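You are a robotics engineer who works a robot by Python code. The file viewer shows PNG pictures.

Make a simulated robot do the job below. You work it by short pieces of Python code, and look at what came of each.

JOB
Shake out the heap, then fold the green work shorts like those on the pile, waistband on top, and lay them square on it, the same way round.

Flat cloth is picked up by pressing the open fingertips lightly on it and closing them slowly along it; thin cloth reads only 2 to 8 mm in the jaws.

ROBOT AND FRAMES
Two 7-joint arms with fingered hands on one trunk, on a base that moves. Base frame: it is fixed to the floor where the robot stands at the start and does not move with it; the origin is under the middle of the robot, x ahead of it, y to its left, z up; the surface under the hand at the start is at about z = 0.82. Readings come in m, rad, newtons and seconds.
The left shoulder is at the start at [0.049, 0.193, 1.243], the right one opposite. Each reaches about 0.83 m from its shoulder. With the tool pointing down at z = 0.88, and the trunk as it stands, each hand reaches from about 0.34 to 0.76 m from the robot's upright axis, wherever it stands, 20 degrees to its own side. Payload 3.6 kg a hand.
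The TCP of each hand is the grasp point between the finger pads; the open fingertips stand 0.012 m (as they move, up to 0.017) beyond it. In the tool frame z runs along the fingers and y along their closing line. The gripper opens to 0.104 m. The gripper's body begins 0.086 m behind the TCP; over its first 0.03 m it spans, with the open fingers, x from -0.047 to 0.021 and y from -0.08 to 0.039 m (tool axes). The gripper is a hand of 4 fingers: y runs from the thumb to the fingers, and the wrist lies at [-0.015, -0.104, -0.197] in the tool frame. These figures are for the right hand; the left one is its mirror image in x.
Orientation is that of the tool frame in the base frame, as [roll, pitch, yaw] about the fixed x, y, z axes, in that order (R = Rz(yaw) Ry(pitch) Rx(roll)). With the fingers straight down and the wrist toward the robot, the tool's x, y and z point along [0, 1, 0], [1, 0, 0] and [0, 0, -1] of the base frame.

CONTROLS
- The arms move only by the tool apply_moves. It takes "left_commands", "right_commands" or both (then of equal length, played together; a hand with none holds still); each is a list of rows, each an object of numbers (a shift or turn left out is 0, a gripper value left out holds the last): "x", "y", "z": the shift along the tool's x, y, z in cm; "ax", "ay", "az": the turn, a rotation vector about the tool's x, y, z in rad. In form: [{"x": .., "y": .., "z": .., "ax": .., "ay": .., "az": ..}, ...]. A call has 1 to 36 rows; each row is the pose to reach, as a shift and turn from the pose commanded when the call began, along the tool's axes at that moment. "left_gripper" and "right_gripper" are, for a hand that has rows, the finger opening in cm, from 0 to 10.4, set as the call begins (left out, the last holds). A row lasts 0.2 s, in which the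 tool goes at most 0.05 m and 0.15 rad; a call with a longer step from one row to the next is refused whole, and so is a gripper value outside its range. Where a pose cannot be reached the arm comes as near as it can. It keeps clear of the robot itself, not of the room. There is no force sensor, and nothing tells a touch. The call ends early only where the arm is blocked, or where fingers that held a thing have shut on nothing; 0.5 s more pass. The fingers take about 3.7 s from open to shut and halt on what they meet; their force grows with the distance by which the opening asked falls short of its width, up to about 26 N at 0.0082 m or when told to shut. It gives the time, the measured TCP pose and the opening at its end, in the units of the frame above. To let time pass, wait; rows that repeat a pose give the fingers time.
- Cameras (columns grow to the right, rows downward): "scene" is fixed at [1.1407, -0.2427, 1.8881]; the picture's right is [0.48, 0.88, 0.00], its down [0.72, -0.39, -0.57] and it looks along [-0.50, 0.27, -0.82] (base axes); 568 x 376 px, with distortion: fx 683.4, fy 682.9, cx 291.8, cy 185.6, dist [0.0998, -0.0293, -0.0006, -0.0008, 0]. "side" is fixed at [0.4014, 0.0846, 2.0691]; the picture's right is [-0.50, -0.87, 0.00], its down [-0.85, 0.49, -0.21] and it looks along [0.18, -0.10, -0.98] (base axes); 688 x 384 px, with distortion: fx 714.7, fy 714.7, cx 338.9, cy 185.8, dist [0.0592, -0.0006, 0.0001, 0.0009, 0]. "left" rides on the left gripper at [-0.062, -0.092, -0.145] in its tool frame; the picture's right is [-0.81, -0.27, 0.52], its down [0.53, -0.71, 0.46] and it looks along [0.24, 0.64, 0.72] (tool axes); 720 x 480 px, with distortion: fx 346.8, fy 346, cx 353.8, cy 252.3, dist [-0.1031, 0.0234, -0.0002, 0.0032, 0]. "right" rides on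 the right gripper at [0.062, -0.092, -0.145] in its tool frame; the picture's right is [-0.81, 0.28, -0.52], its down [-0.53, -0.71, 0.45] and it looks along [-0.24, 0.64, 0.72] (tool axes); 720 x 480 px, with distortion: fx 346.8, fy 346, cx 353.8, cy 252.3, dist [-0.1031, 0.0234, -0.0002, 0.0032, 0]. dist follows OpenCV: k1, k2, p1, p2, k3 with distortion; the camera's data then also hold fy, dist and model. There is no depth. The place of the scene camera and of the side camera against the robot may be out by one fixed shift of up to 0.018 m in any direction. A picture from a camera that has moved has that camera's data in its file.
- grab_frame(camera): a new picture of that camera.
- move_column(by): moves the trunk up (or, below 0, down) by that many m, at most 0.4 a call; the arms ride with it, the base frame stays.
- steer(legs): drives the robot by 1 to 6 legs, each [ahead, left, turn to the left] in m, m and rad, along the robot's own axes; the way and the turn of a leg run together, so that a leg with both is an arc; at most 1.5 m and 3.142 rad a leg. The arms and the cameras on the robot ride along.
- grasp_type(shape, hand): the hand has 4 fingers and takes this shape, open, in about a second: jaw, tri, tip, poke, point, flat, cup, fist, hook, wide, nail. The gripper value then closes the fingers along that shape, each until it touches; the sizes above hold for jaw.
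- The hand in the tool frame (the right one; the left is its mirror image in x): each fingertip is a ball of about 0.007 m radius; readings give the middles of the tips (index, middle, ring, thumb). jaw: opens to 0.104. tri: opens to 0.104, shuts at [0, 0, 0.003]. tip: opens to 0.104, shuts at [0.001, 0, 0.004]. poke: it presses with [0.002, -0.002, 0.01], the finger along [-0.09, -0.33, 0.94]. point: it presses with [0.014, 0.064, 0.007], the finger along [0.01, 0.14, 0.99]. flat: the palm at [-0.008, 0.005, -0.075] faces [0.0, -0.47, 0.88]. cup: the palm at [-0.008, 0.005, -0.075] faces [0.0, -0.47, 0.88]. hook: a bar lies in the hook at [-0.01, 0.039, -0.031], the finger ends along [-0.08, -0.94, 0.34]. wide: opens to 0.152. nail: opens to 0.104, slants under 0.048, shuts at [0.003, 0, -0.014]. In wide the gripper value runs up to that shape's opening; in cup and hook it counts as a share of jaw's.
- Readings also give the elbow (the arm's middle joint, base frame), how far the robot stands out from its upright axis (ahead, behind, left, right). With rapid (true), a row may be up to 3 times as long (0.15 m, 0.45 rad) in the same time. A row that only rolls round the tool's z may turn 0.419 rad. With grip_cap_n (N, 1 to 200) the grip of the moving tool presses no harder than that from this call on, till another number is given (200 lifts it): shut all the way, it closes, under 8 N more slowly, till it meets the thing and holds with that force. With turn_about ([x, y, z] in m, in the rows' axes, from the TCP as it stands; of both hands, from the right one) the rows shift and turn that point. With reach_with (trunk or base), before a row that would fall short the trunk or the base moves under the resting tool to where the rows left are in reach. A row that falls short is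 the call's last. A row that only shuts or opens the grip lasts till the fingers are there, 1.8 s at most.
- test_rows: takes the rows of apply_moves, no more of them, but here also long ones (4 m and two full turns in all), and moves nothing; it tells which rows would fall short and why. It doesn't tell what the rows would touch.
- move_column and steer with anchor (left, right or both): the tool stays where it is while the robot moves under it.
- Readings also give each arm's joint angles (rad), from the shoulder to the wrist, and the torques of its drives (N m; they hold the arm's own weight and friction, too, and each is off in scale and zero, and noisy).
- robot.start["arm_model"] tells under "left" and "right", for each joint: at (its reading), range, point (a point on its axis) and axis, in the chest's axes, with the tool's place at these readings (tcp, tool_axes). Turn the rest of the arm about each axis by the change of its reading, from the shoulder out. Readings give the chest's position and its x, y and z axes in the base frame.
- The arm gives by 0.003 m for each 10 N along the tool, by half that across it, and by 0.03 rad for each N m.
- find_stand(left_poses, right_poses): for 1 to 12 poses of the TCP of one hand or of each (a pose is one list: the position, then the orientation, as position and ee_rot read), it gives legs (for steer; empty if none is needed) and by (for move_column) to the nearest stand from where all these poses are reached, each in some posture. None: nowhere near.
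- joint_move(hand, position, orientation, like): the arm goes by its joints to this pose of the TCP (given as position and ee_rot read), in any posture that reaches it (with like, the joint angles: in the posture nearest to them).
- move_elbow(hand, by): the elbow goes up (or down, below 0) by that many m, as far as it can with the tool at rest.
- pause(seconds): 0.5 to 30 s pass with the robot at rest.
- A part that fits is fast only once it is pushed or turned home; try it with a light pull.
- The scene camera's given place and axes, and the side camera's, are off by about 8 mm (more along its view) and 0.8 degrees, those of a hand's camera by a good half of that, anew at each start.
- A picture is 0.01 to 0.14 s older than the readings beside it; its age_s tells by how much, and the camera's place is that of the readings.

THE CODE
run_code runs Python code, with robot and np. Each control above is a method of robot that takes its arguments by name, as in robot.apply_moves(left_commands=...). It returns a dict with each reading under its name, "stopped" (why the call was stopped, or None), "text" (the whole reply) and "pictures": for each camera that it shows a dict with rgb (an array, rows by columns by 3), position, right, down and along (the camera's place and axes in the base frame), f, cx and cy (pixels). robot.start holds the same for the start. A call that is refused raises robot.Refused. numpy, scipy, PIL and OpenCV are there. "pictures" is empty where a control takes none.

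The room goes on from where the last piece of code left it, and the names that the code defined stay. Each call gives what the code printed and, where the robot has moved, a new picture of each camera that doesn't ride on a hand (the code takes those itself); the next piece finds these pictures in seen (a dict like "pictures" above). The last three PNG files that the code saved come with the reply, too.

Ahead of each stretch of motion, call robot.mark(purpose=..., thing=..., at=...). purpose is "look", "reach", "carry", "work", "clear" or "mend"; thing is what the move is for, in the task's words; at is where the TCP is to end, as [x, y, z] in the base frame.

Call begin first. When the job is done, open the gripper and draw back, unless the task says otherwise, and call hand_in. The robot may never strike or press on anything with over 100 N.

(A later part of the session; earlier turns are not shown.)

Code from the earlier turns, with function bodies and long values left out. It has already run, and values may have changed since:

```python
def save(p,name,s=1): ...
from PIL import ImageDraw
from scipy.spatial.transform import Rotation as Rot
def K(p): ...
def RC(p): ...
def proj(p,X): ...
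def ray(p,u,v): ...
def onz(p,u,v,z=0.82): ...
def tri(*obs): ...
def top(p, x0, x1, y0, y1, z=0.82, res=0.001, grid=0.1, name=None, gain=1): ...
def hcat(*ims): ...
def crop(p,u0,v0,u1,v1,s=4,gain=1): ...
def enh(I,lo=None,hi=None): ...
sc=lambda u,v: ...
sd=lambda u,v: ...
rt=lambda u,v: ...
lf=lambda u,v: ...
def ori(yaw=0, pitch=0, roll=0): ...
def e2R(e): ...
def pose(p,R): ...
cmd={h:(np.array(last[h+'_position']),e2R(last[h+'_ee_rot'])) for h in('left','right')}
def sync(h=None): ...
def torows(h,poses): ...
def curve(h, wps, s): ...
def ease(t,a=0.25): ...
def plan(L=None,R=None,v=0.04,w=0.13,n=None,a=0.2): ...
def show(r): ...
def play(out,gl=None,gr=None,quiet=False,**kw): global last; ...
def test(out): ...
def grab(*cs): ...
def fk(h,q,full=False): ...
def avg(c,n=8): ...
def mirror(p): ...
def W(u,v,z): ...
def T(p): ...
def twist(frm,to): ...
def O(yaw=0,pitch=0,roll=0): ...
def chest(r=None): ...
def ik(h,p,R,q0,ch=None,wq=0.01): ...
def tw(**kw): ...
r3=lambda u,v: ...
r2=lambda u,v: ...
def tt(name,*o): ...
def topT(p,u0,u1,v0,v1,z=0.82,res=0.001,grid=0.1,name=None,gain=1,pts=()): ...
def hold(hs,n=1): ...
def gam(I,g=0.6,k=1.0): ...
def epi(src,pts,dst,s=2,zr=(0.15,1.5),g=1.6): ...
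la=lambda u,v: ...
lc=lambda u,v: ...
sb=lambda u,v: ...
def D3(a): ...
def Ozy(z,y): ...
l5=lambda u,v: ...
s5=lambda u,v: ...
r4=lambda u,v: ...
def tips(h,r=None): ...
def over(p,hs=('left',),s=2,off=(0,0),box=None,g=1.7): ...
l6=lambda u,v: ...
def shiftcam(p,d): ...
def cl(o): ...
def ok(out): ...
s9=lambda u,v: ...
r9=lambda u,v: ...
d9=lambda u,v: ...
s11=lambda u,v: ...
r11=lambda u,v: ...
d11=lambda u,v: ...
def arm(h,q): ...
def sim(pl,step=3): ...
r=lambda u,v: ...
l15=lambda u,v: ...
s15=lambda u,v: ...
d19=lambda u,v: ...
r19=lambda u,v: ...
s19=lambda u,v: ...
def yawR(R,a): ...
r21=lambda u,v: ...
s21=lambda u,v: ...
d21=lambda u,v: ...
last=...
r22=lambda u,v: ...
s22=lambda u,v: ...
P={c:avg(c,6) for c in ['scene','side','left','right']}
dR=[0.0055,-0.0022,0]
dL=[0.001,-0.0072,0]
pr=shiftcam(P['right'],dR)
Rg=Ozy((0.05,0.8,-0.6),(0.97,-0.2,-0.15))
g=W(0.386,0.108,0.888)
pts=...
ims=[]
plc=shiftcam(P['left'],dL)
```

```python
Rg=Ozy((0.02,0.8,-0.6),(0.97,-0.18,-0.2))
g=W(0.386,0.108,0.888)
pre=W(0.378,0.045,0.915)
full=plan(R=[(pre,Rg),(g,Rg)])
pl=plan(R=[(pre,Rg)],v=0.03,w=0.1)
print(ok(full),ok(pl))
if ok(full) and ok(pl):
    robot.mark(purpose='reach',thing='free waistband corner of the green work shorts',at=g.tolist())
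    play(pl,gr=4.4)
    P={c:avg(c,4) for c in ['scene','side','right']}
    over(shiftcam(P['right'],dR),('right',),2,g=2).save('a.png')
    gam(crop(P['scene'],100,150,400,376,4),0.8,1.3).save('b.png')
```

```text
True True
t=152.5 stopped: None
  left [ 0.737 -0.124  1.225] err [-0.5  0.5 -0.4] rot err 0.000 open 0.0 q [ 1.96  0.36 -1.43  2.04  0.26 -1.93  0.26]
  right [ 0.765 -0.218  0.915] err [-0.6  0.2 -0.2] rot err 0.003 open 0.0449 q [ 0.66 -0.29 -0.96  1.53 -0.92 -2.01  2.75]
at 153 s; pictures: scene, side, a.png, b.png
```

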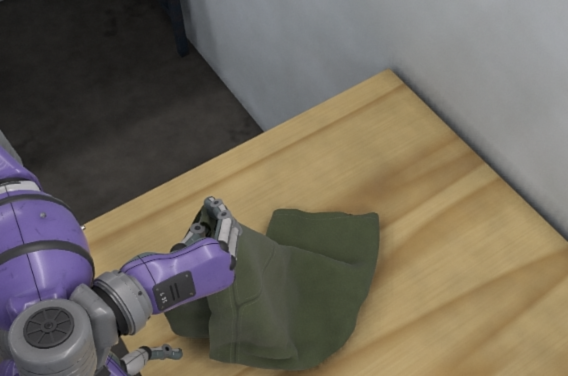

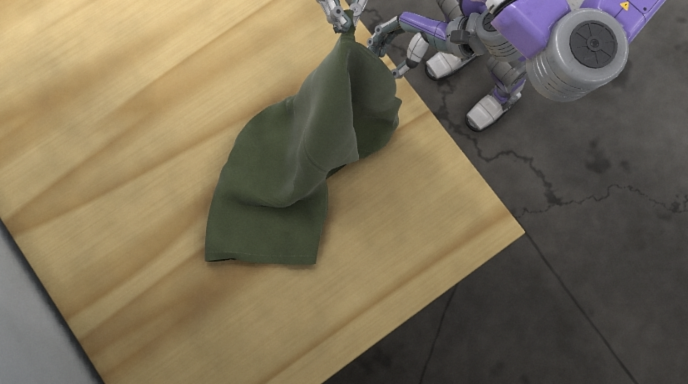

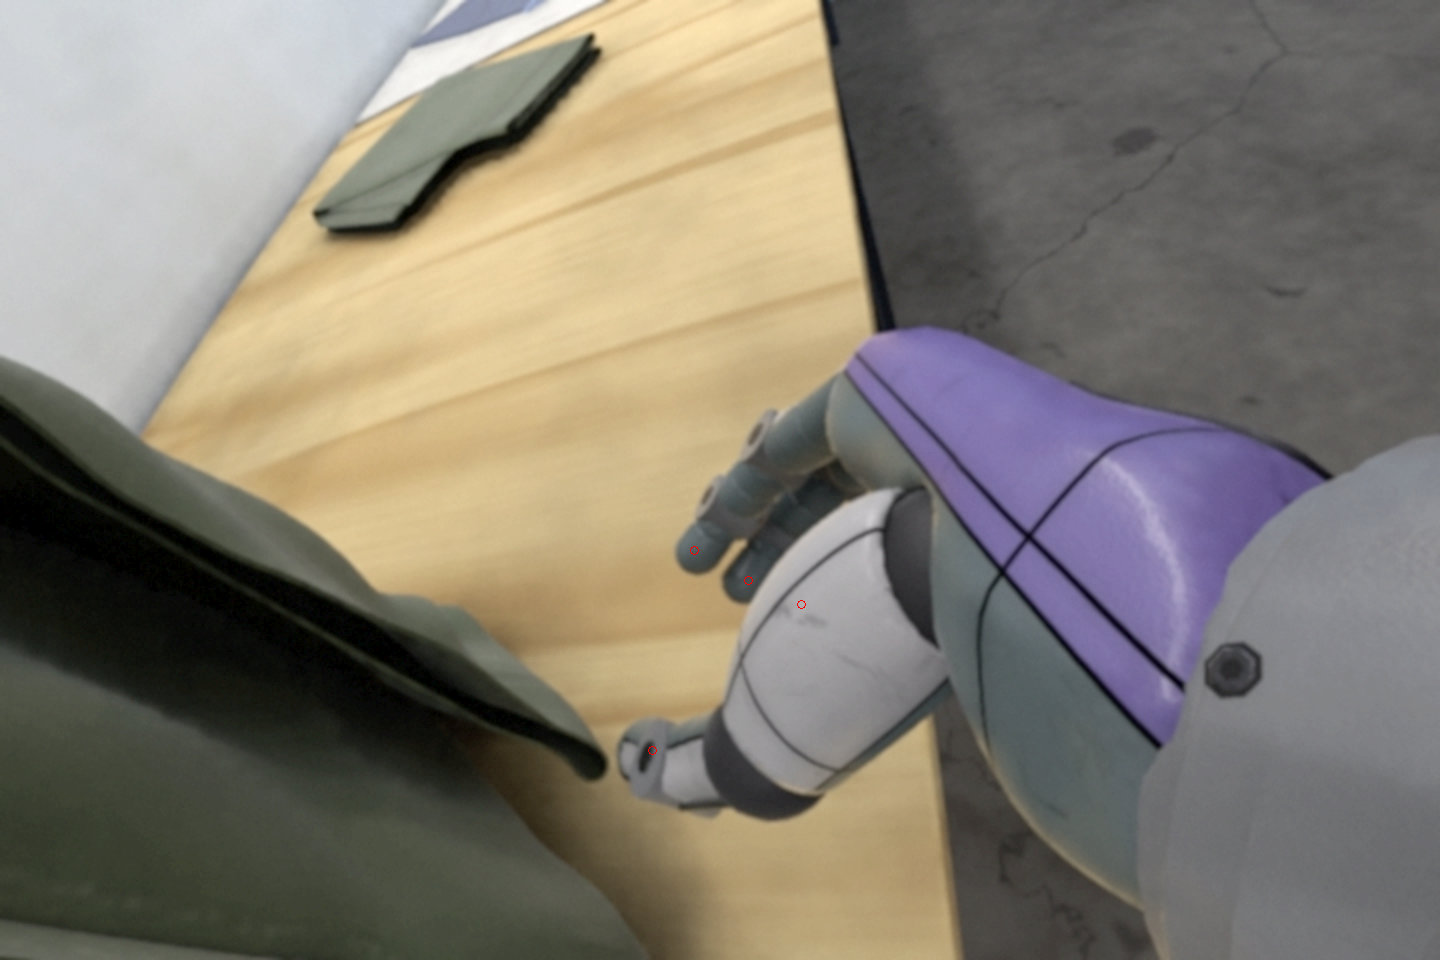

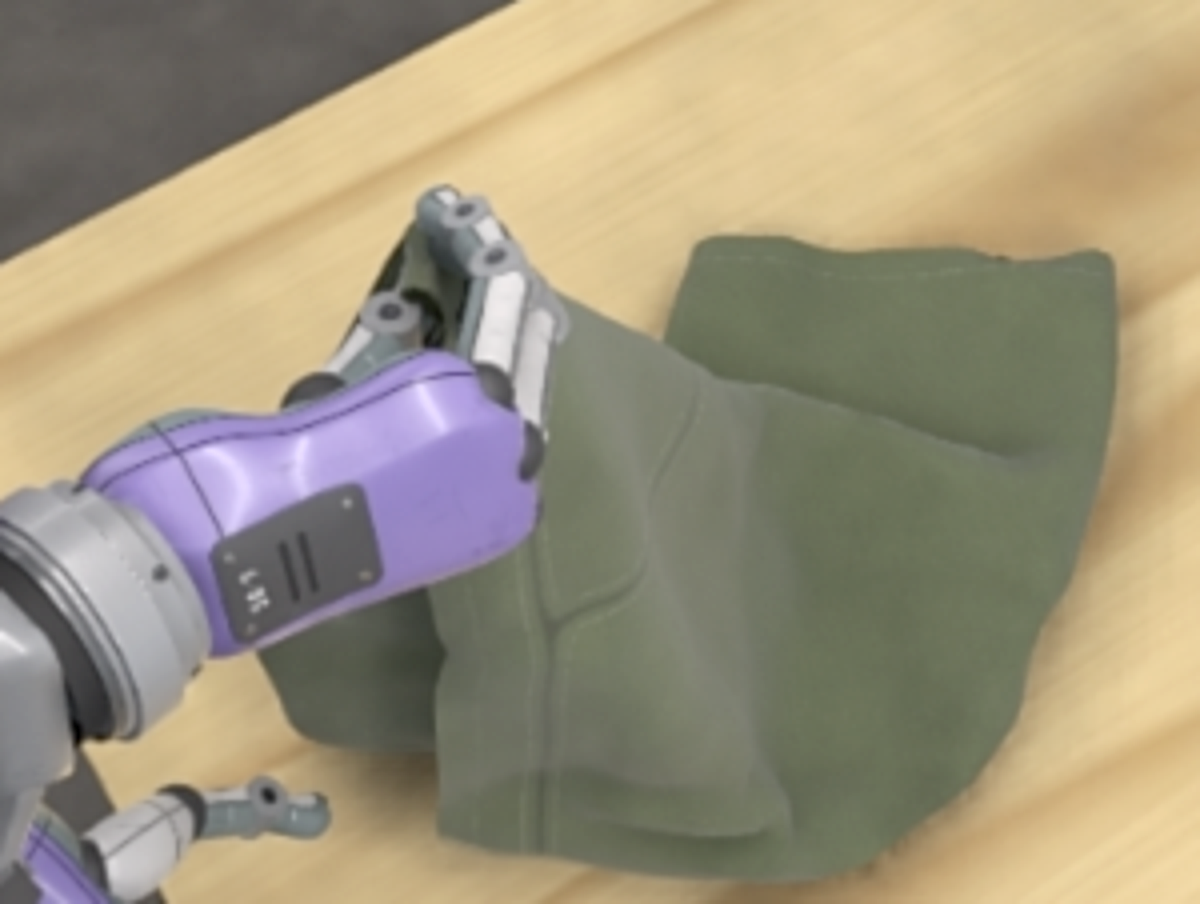

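```python
pr2=shiftcam(P['right'],dR)
X=tt('corner',(pr2,299,386),(P['scene'],210,358),(pr,255,428))
X=tt('corner',(pr2,299,386),(P['scene'],210,358))
X=tt('corner',(pr2,299,386),(pr,255,428))
I=over(pr2,('right',),2,g=2);D=ImageDraw.Draw(I)
for t in np.linspace(0,1,6):
    p_=pre+(g-pre)*t
    for nm,o,col in [('t',[0,-0.030,0.003],'yellow'),('i',[0.006,0.029,0.003],'cyan'),('c',[0,0,0.003],'white')]:
        x=p_+Rg@o; u,v=(proj(pr2,x)[0]+.5)*2; D.ellipse([u-4,v-4,u+4,v+4],outline=col)
for x in [W(0.371,0.088,0.87),W(0.396,0.118,0.868)]:
    u,v=(proj(pr2,x)[0]+.5)*2; D.ellipse([u-4,v-4,u+4,v+4],outline='magenta')
I.save('a.png')
# waist edge points: back layer / front layer seen from earlier right view
epi(pr2,[(280,378),(260,369),(235,358),(200,345)],pr,2,(0.1,0.3),2).save('b.png')
```

```text
corner [0.361 0.098 0.86 ] [3.7 4.2 5.2]
corner [0.359 0.096 0.867] [1.8 1.8]
corner [0.362 0.107 0.849] [1.5 1.5]
at 153 s; pictures: a.png, b.png
```

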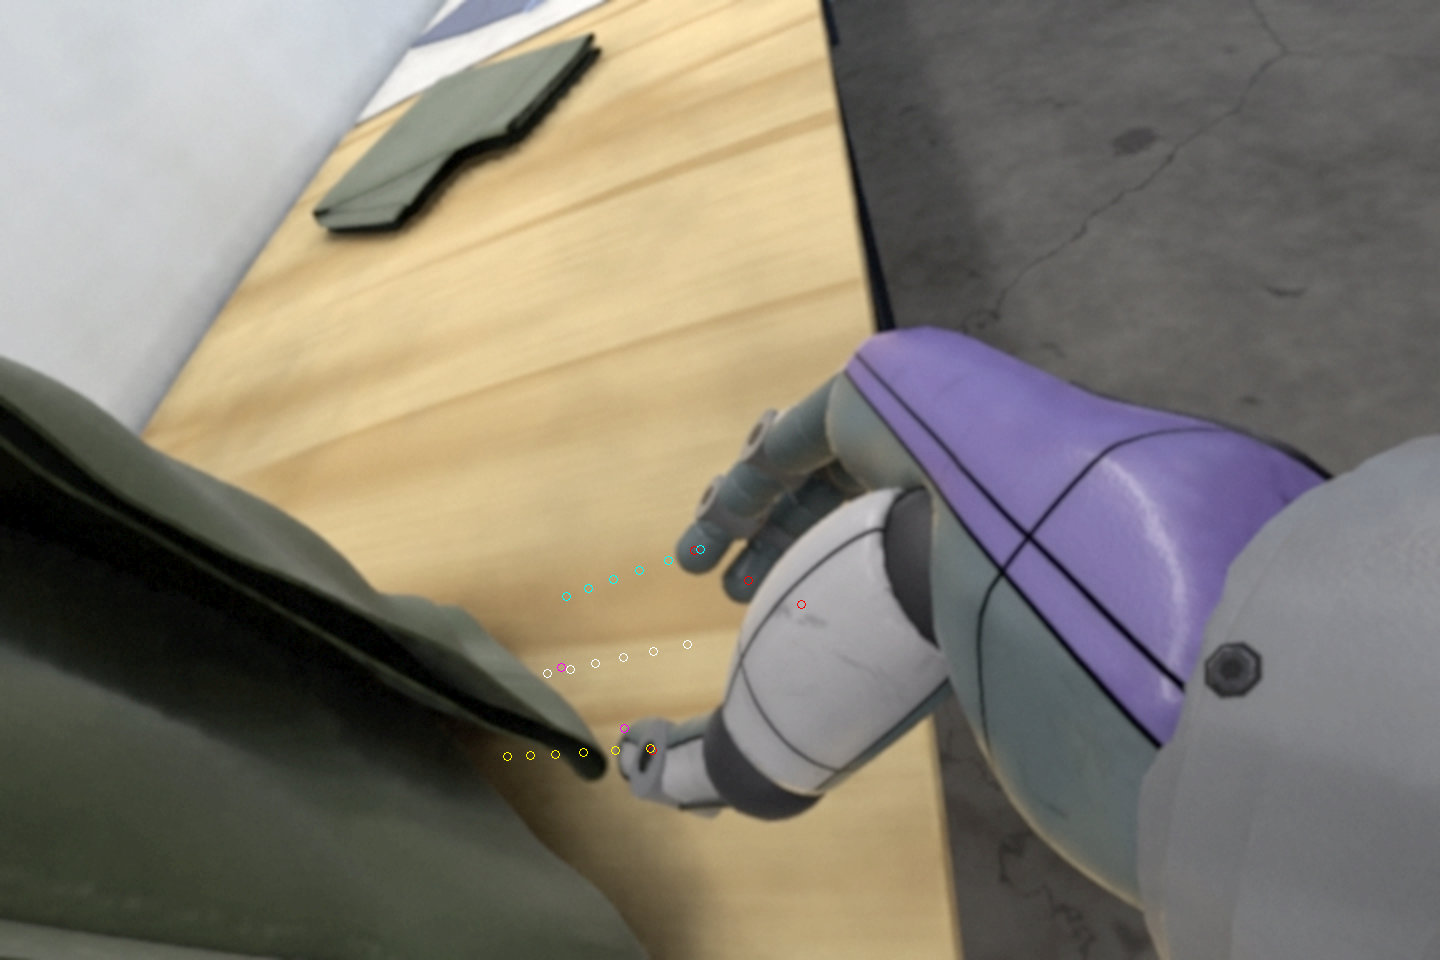

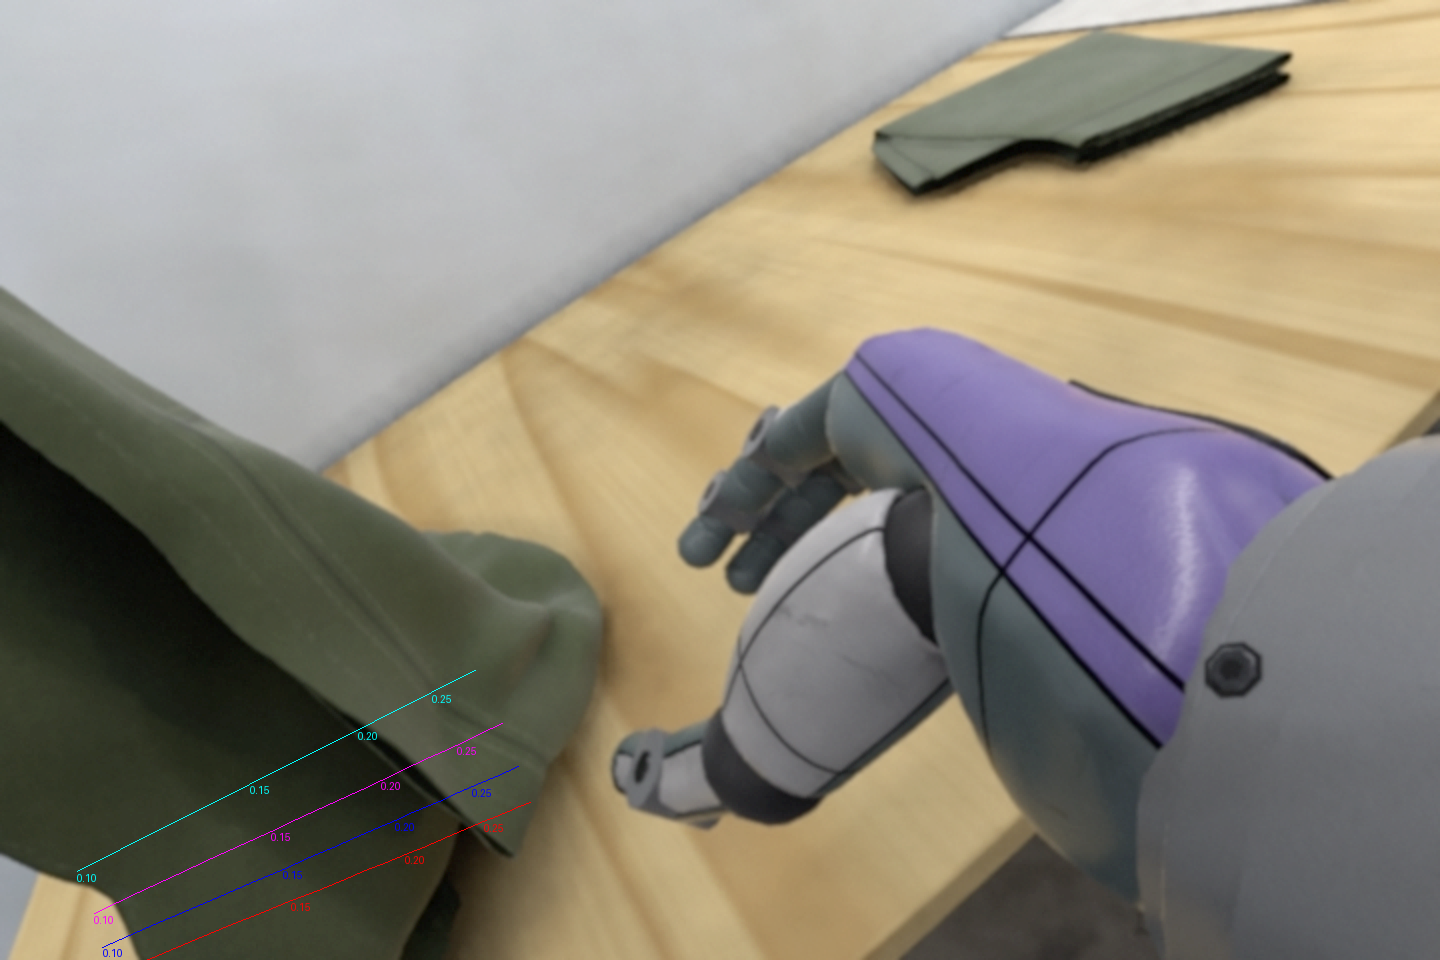

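```python
S=P['scene']
def onplane(p,u,v,q,a,b):
    n=np.cross(ray(q,*a),ray(q,*b)); d=ray(p,u,v); t=((q['position']-p['position'])@n)/(d@n); return p['position']+t*d
for px in [(297,388),(280,378),(260,369),(235,358),(200,345),(160,326)]:
    print('back',px,T(onplane(pr2,*px,S,(209.7,358),(209.2,320))))
for px in [(295,378),(270,365),(240,348),(200,326)]:
    print('front',px,T(onplane(pr2,*px,S,(209.7,358),(209.2,320))))
print('seam end',T(onz(S,233.7,362.5,0.865)))
for px in [(235,375),(260,410),(290,435),(320,475)]:
    print('near leg silhouette',T(onz(pr2,*px,0.83)),T(onz(pr2,*px,0.89)))
print(T(pr2['position']))
gam(crop(pr2,150,280,400,480,5),0.6,2.2).save('a.png')
```

```text
back (297, 388) [0.356 0.097 0.87 ]
back (280, 378) [0.357 0.098 0.889]
back (260, 369) [0.357 0.1   0.908]
back (235, 358) [0.357 0.102 0.928]
back (200, 345) [0.357 0.105 0.951]
back (160, 326) [0.357 0.107 0.974]
front (295, 378) [0.36  0.095 0.877]
front (270, 365) [0.361 0.097 0.903]
front (240, 348) [0.362 0.099 0.929]
front (200, 326) [0.363 0.101 0.957]
seam end [0.386 0.121 0.865]
near leg silhouette [0.379 0.185 0.83 ] [0.36  0.132 0.89 ]
near leg silhouette [0.35  0.153 0.83 ] [0.339 0.108 0.89 ]
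near leg silhouette [0.332 0.123 0.83 ] [0.325 0.086 0.89 ]
near leg silhouette [0.308 0.096 0.83 ] [0.307 0.066 0.89 ]
[ 0.304 -0.024  1.068]
at 153 s; pictures: a.png
```

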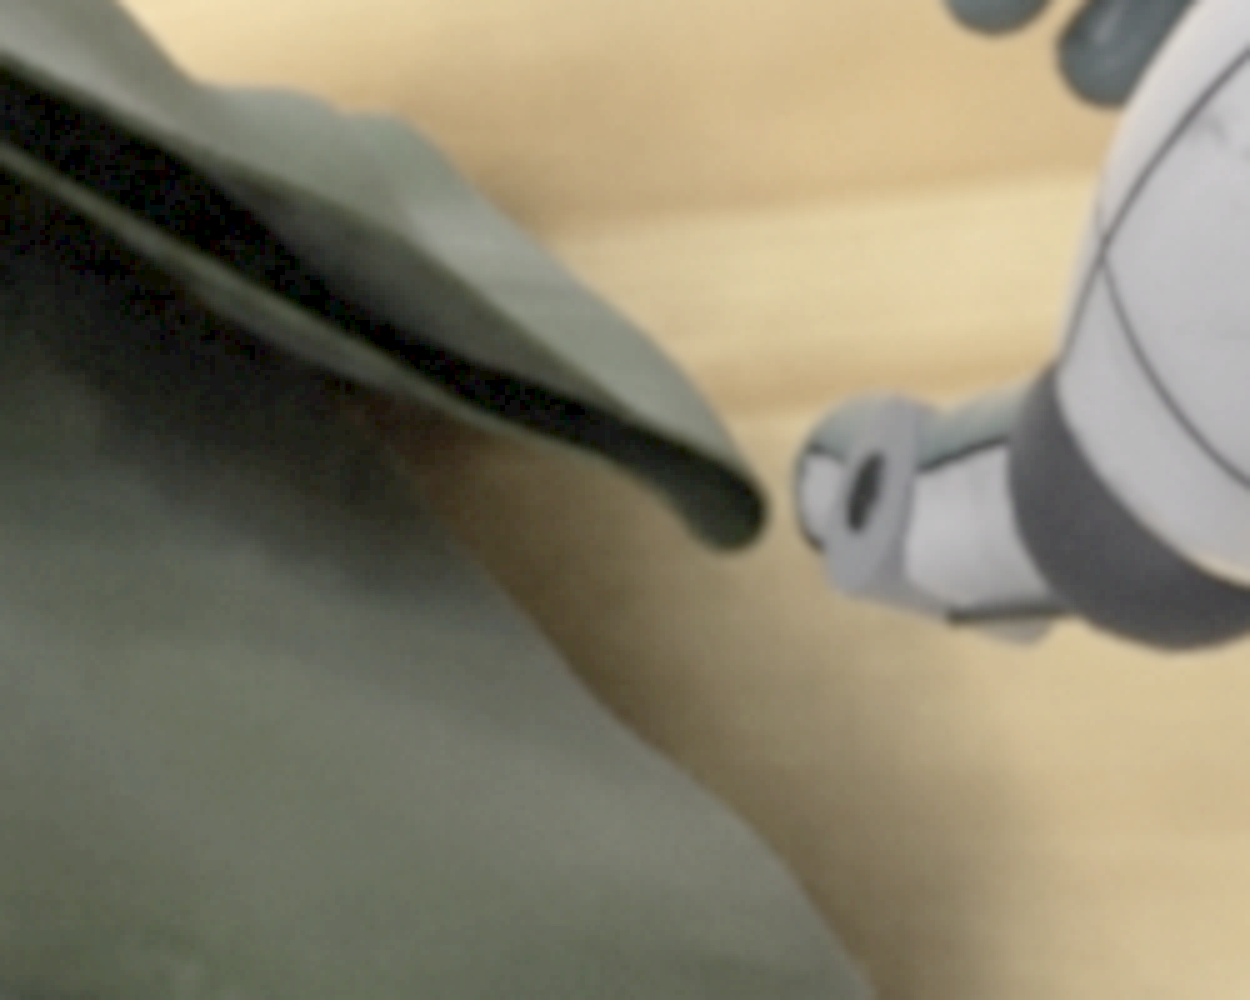

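```python
g=W(0.374,0.113,0.886)
pl=plan(R=[(W(0.367,0.08,0.899),Rg),(g,Rg)],v=0.016)
print(len(pl['right'])); sim(pl,2)
if ok(pl):
    robot.mark(purpose='reach',thing='free waistband corner of the green work shorts',at=g.tolist())
    play(pl)
    P={c:avg(c,4) for c in ['scene','right']}
    pr3=shiftcam(P['right'],dR)
    gam(crop(pr3,150,200,480,480,4),0.6,2.0).save('a.png')
    gam(crop(P['scene'],130,260,330,376,6),0.8,1.3).save('b.png')
```

```text
6
0  r [0.375 0.051 0.912] q[ 0.7 -0.3 -0.9  1.5 -0.9 -2.   2.8] e0.000
2  r [0.367 0.078 0.9  ] q[ 0.7 -0.3 -0.9  1.3 -0.9 -1.9  2.8] e0.000
4  r [0.372 0.107 0.888] q[ 0.8 -0.3 -0.8  1.2 -0.8 -1.8  2.8] e0.000
5  r [0.374 0.113 0.886] q[ 0.8 -0.3 -0.8  1.2 -0.8 -1.8  2.9] e0.000
t=154.6 stopped: None
  left [ 0.737 -0.124  1.225] err [-0.5  0.5 -0.5] rot err 0.000 open 0.0 q [ 1.95  0.36 -1.43  2.04  0.26 -1.93  0.26]
  right [ 0.755 -0.15   0.886] err [-0.5  0.6 -0.1] rot err 0.002 open 0.0449 q [ 0.94 -0.24 -1.06  1.2  -0.53 -1.93  3.  ]
at 155 s; pictures: scene, side, a.png, b.png
```

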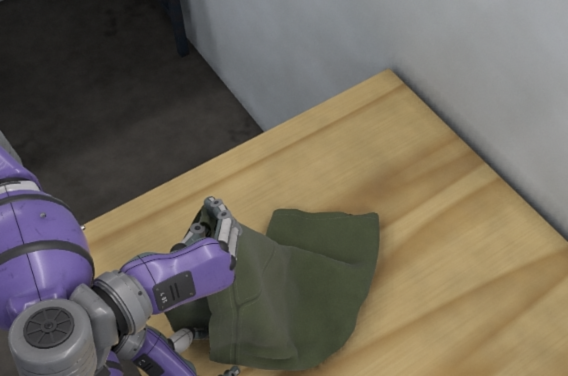

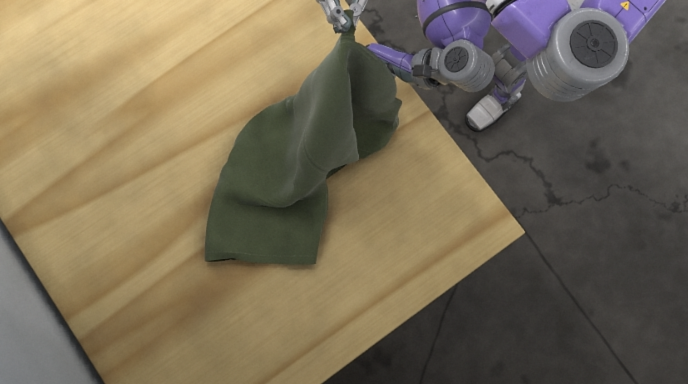

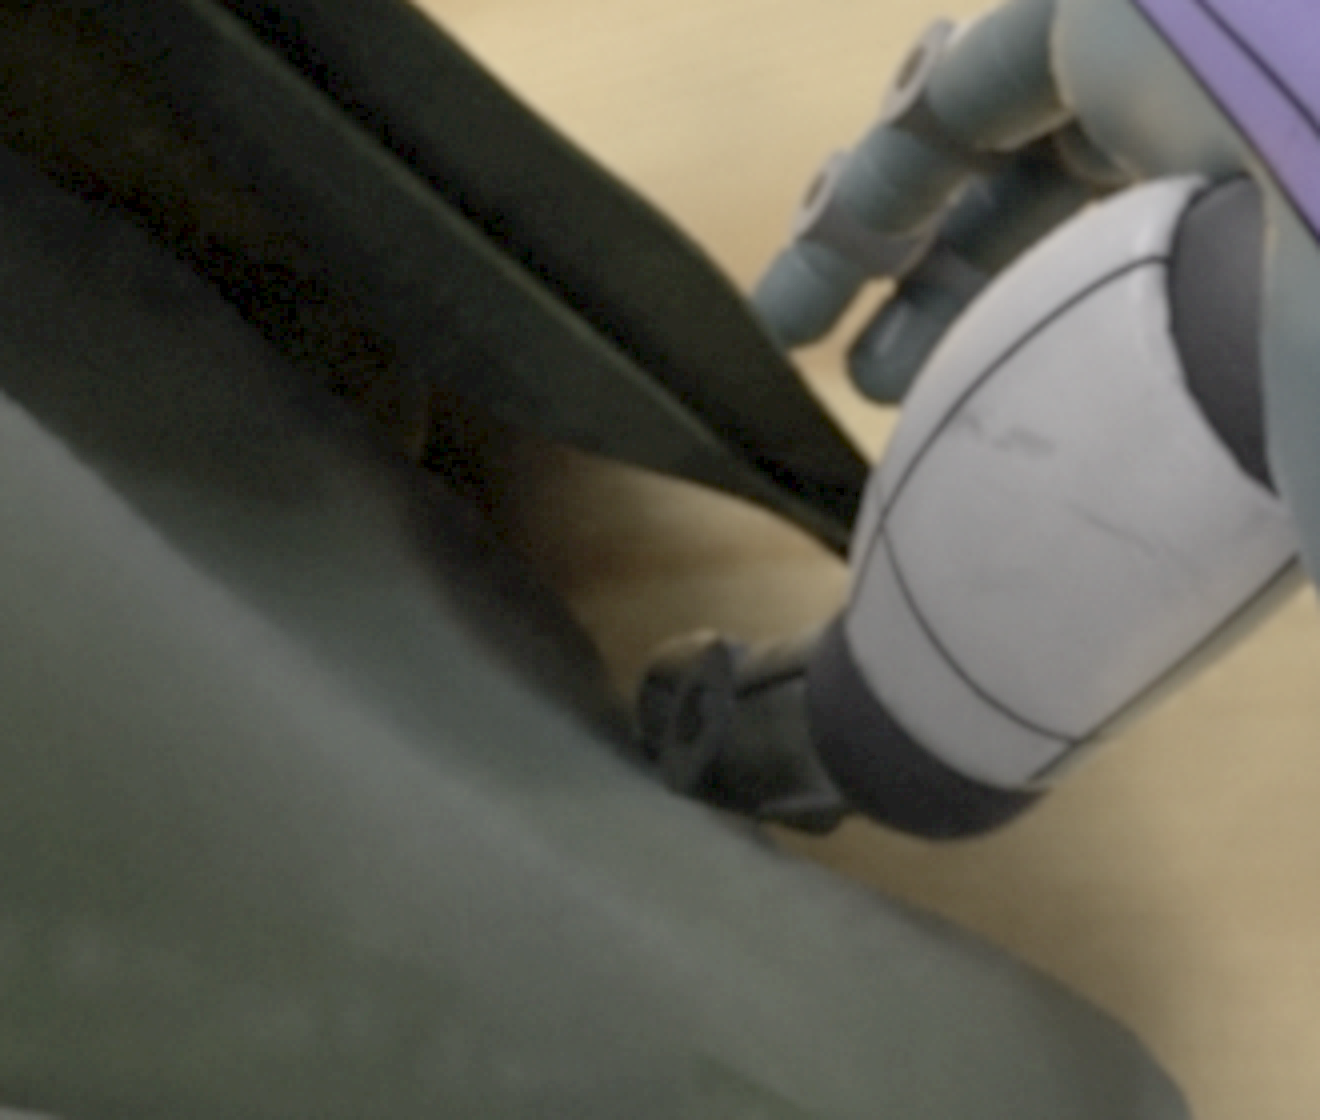

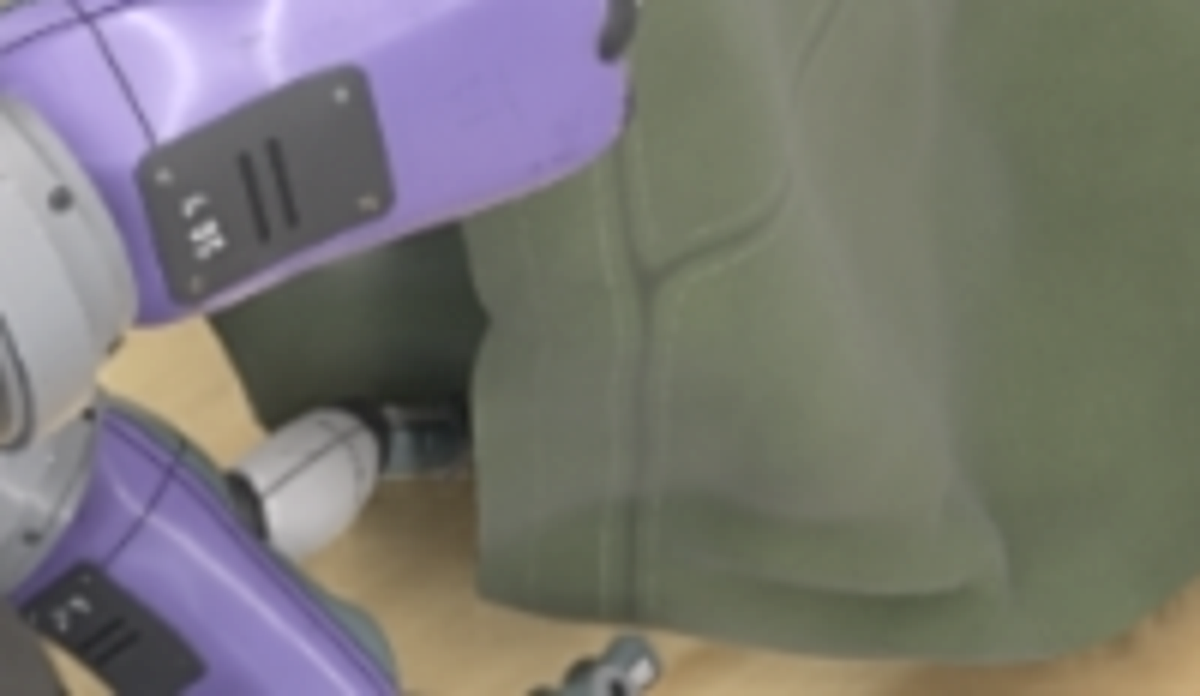

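```python
play(hold(['right'],1),gr=0)
if last['right_opening']>0.004: play(hold(['right'],2))
P={c:avg(c,4) for c in ['scene','right']}
pr3=shiftcam(P['right'],dR)
gam(crop(pr3,150,200,480,480,4),0.6,2.0).save('a.png')
gam(crop(P['scene'],130,260,330,376,6),0.8,1.3).save('b.png')
print(last['right_fingertips'])
```

```text
t=158.3 stopped: None
  left [ 0.737 -0.124  1.225] err [-0.6  0.6 -0.6] rot err 0.000 open 0.0 q [ 1.95  0.36 -1.43  2.04  0.26 -1.93  0.26]
  right [ 0.755 -0.15   0.886] err [-0.4  0.4  0. ] rot err 0.002 open 0.0 q [ 0.94 -0.24 -1.06  1.21 -0.53 -1.93  3.  ]
[[0.007, 0.0051, 0.0048], [-0.0103, 0.0038, 0.0044], [-0.0272, -0.0011, -0.0002], [0.0005, -0.0093, 0.0038]]
at 159 s; pictures: scene, side, a.png, b.png
```

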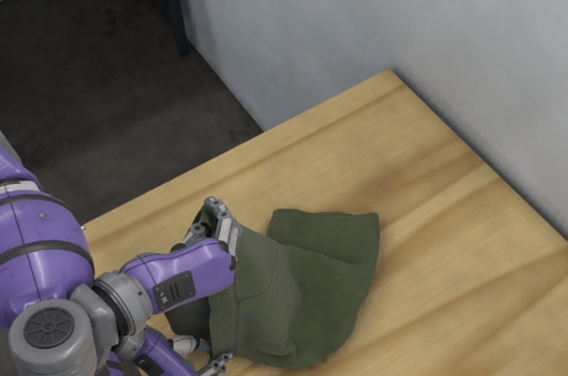

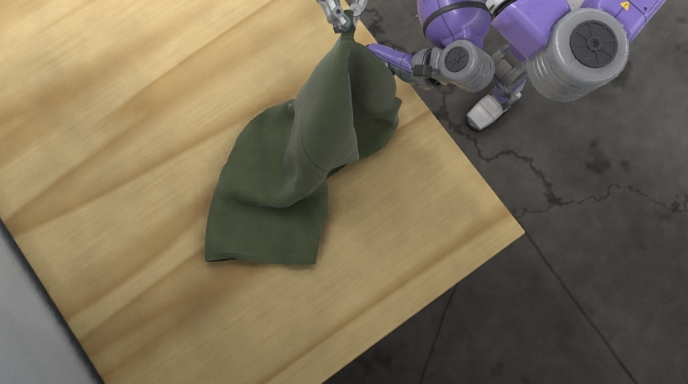

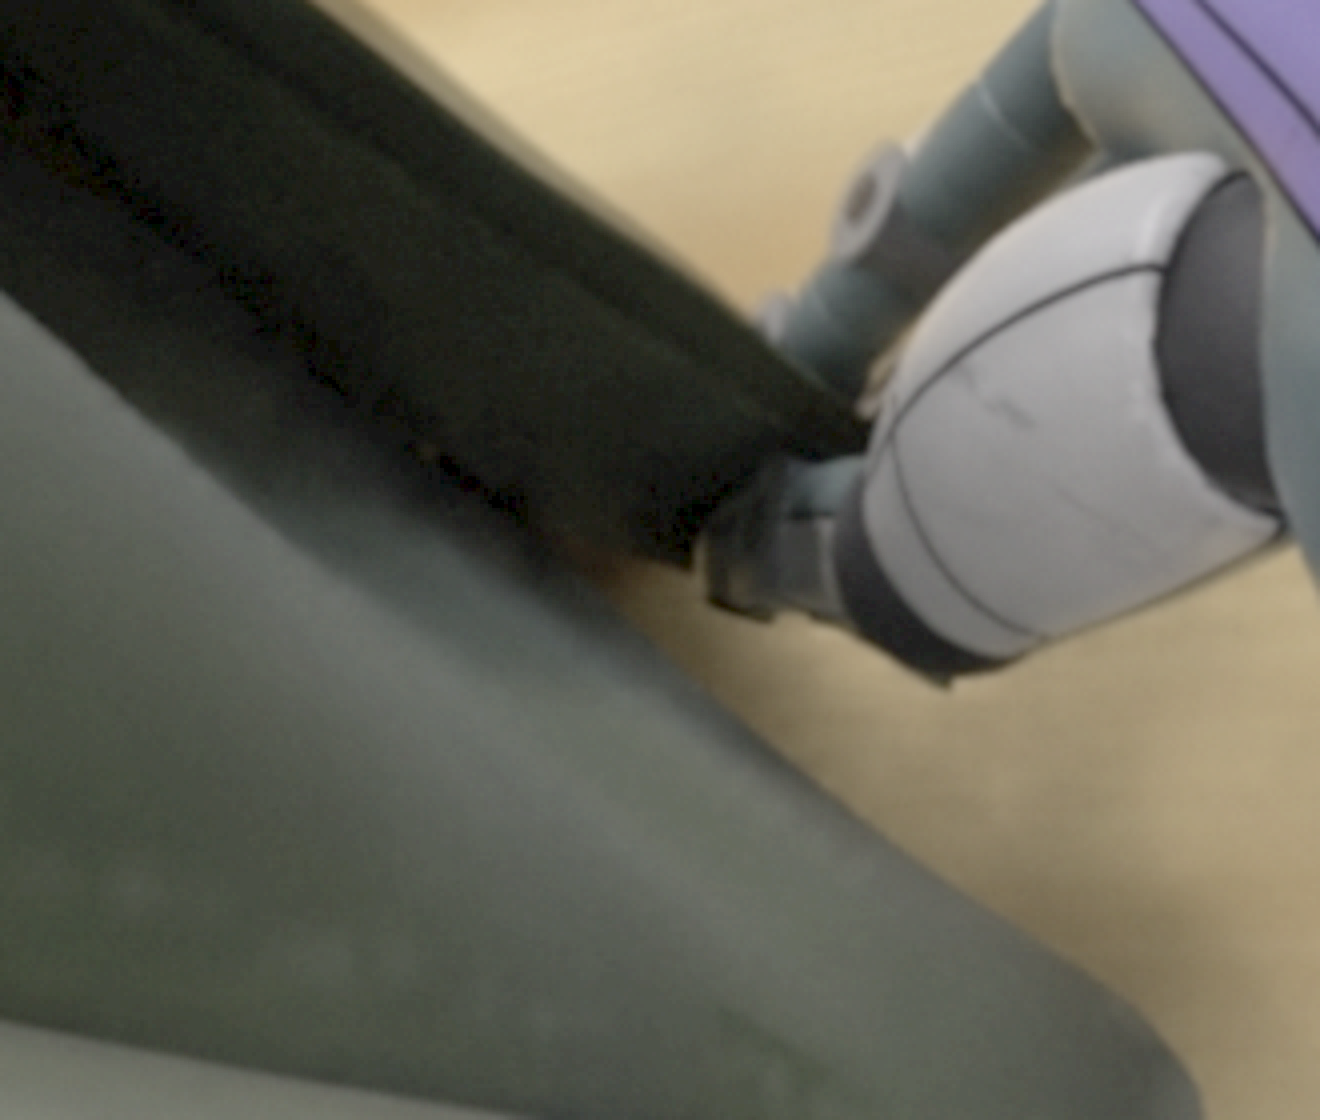

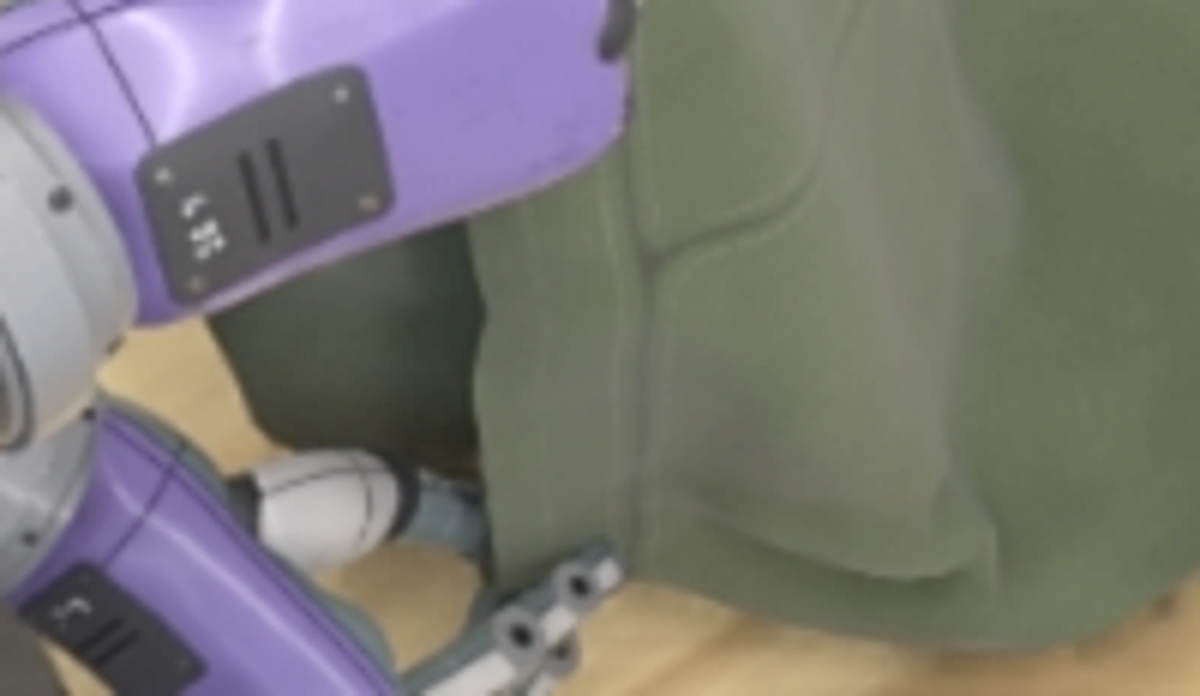

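```python
from scipy.spatial.transform import Slerp
def sl(Ra,Rb,t): return Slerp([0,1],Rot.from_matrix([Ra,Rb]))(t).as_matrix()
RL0=cmd['left'][1]; RR0=cmd['right'][1]
RL1=O(0,50,0); RR1=O(0,50,0)
print(Rot.from_matrix(RL0.T@RL1).magnitude(),Rot.from_matrix(RR0.T@RR1).magnitude())
L=[(W(0.325,0.135,1.255),sl(RL0,RL1,0.33)),(W(0.285,0.13,1.32),sl(RL0,RL1,0.72)),(W(0.257,0.13,1.40),RL1)]
R=[(W(0.52,0.12,0.99),sl(RR0,RR1,0.33)),(W(0.595,0.125,1.2),sl(RR0,RR1,0.72)),(W(0.593,0.13,1.40),RR1)]
pl=plan(L=L,R=R)
print(len(pl['left']),np.round([np.linalg.norm(a[0]-b[0]) for a,b in zip(pl['left'],pl['right'])],3))
sim(pl,3); print(ok(pl))
```

```text
1.2511328528842776 1.8414744490051007
20 [0.34  0.337 0.333 0.33  0.329 0.329 0.329 0.329 0.33  0.331 0.333 0.334 0.332 0.33  0.33  0.331 0.333 0.334 0.336 0.336]
0  l [0.357 0.14  1.226] q[ 2.   0.4 -1.4  2.   0.3 -1.9  0.3] e0.000 r [0.379 0.113 0.888] q[ 0.9 -0.2 -1.1  1.2 -0.5 -1.9  3. ] e0.000
3  l [0.345 0.138 1.235] q[ 1.9  0.4 -1.3  2.1  0.3 -1.9  0.3] e0.000 r [0.445 0.116 0.921] q[ 0.9  0.  -1.1  1.6 -0.6 -2.   2.7] e0.000
6  l [0.324 0.135 1.256] q[ 1.9  0.5 -1.2  2.2  0.3 -1.8  0.5] e0.000 r [0.522 0.12  0.993] q[ 1.   0.3 -1.1  2.  -0.6 -2.   2.3] e0.000
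9  l [0.303 0.132 1.286] q[ 1.8  0.6 -1.   2.2  0.3 -1.8  0.6] e0.000 r [0.573 0.123 1.094] q[ 1.2  0.6 -1.1  2.3 -0.4 -1.9  1.9] e0.000
12  l [0.284 0.13  1.323] q[ 1.8  0.7 -0.9  2.2  0.4 -1.7  0.7] e0.000 r [0.595 0.125 1.209] q[ 1.4  0.8 -1.   2.4 -0.1 -1.8  1.6] e0.000
15  l [0.267 0.13  1.367] q[ 1.8  0.7 -0.7  2.2  0.5 -1.6  0.8] e0.000 r [0.595 0.129 1.322] q[ 1.7  0.8 -0.8  2.3  0.3 -1.7  1.2] e0.000
18  l [0.258 0.13  1.398] q[ 1.8  0.7 -0.7  2.2  0.5 -1.6  0.8] e0.000 r [0.593 0.13  1.395] q[ 1.9  0.8 -0.7  2.2  0.6 -1.6  0.9] e0.000
19  l [0.257 0.13  1.4  ] q[ 1.8  0.7 -0.7  2.2  0.5 -1.6  0.8] e0.000 r [0.593 0.13  1.4  ] q[ 1.9  0.8 -0.7  2.2  0.6 -1.6  0.9] e0.000
True
at 159 s; pictures: scene, side
```

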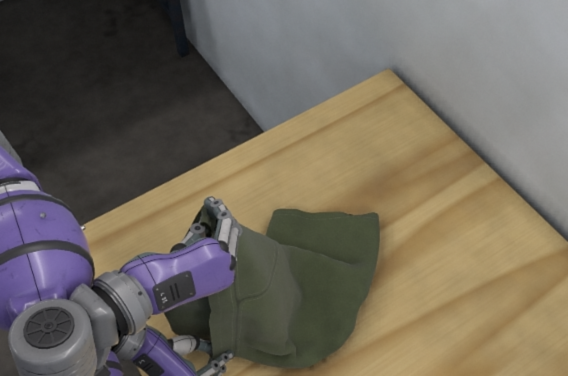

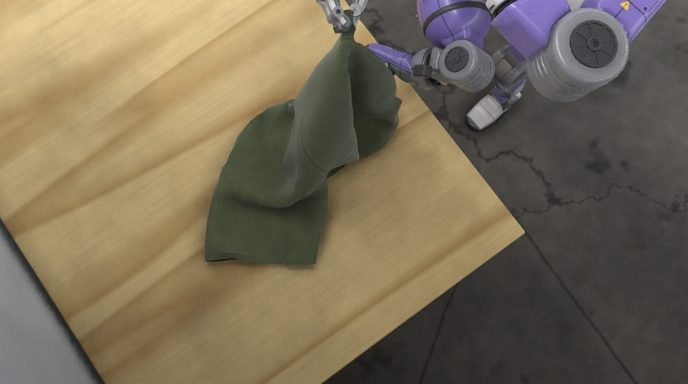

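```python
L=[(W(0.325,0.16,1.255),sl(RL0,RL1,0.33)),(W(0.285,0.19,1.32),sl(RL0,RL1,0.72)),(W(0.255,0.21,1.40),RL1)]
R=[(W(0.52,0.15,0.99),sl(RR0,RR1,0.33)),(W(0.597,0.19,1.2),sl(RR0,RR1,0.72)),(W(0.595,0.21,1.40),RR1)]
pl=plan(L=L,R=R)
print(len(pl['left']),np.round([np.linalg.norm(a[0]-b[0]) for a,b in zip(pl['left'],pl['right'])],3))
sim(pl,4)
if ok(pl):
    robot.mark(purpose='work',thing='lift the green work shorts by the waistband to shake them out',at=R[-1][0].tolist())
    play(pl)
    P={c:avg(c,4) for c in ['scene','side','left','right']}
    hcat(gam(crop(P['left'],0,0,720,480,1),0.8,1.5),gam(crop(P['right'],0,0,720,480,1),0.8,1.5)).save('c.png')
    gam(crop(P['scene'],0,0,568,376,2),0.8,1.2).save('a.png')
    gam(crop(P['side'],0,0,688,384,2),0.8,1.2).save('b.png')
```

```text
20 [0.34  0.337 0.333 0.33  0.329 0.329 0.329 0.329 0.33  0.332 0.334 0.335 0.334 0.333 0.333 0.335 0.337 0.338 0.34  0.34 ]
0  l [0.357 0.141 1.226] q[ 2.   0.4 -1.4  2.   0.3 -1.9  0.3] e0.000 r [0.379 0.114 0.888] q[ 0.9 -0.2 -1.1  1.2 -0.5 -1.9  3. ] e0.000
4  l [0.338 0.152 1.242] q[ 1.9  0.5 -1.3  2.1  0.3 -1.8  0.4] e0.000 r [0.476 0.136 0.944] q[ 1.   0.1 -1.2  1.7 -0.5 -2.   2.6] e0.000
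8  l [0.31  0.171 1.275] q[ 1.9  0.6 -1.1  2.1  0.3 -1.7  0.5] e0.000 r [0.559 0.166 1.057] q[ 1.2  0.5 -1.2  2.  -0.4 -1.9  2.1] e0.000
12  l [0.284 0.191 1.323] q[ 1.8  0.7 -0.9  2.   0.4 -1.5  0.7] e0.000 r [0.597 0.191 1.208] q[ 1.5  0.8 -1.1  2.2 -0.  -1.6  1.6] e0.000
16  l [0.261 0.206 1.381] q[ 1.8  0.7 -0.8  1.9  0.4 -1.4  0.8] e0.000 r [0.597 0.207 1.356] q[ 1.9  0.8 -1.   2.   0.4 -1.4  1.1] e0.000
19  l [0.255 0.21  1.4  ] q[ 1.9  0.7 -0.8  1.9  0.5 -1.4  0.8] e0.000 r [0.595 0.21  1.4  ] q[ 2.   0.8 -1.   1.9  0.5 -1.3  0.9] e0.000
t=163.7 stopped: None
  left [ 0.627 -0.065  1.4  ] err [-0.3  0.6 -0.1] rot err 0.006 open 0.0 q [ 1.84  0.66 -0.74  1.87  0.46 -1.37  0.78]
  right [ 0.965 -0.032  1.399] err [-1.1  0.8 -0.6] rot err 0.004 open 0.0 q [ 1.79  0.63 -0.66  1.88  0.43 -1.42  0.72]
at 166 s; pictures: scene, side, c.png, a.png, b.png
```

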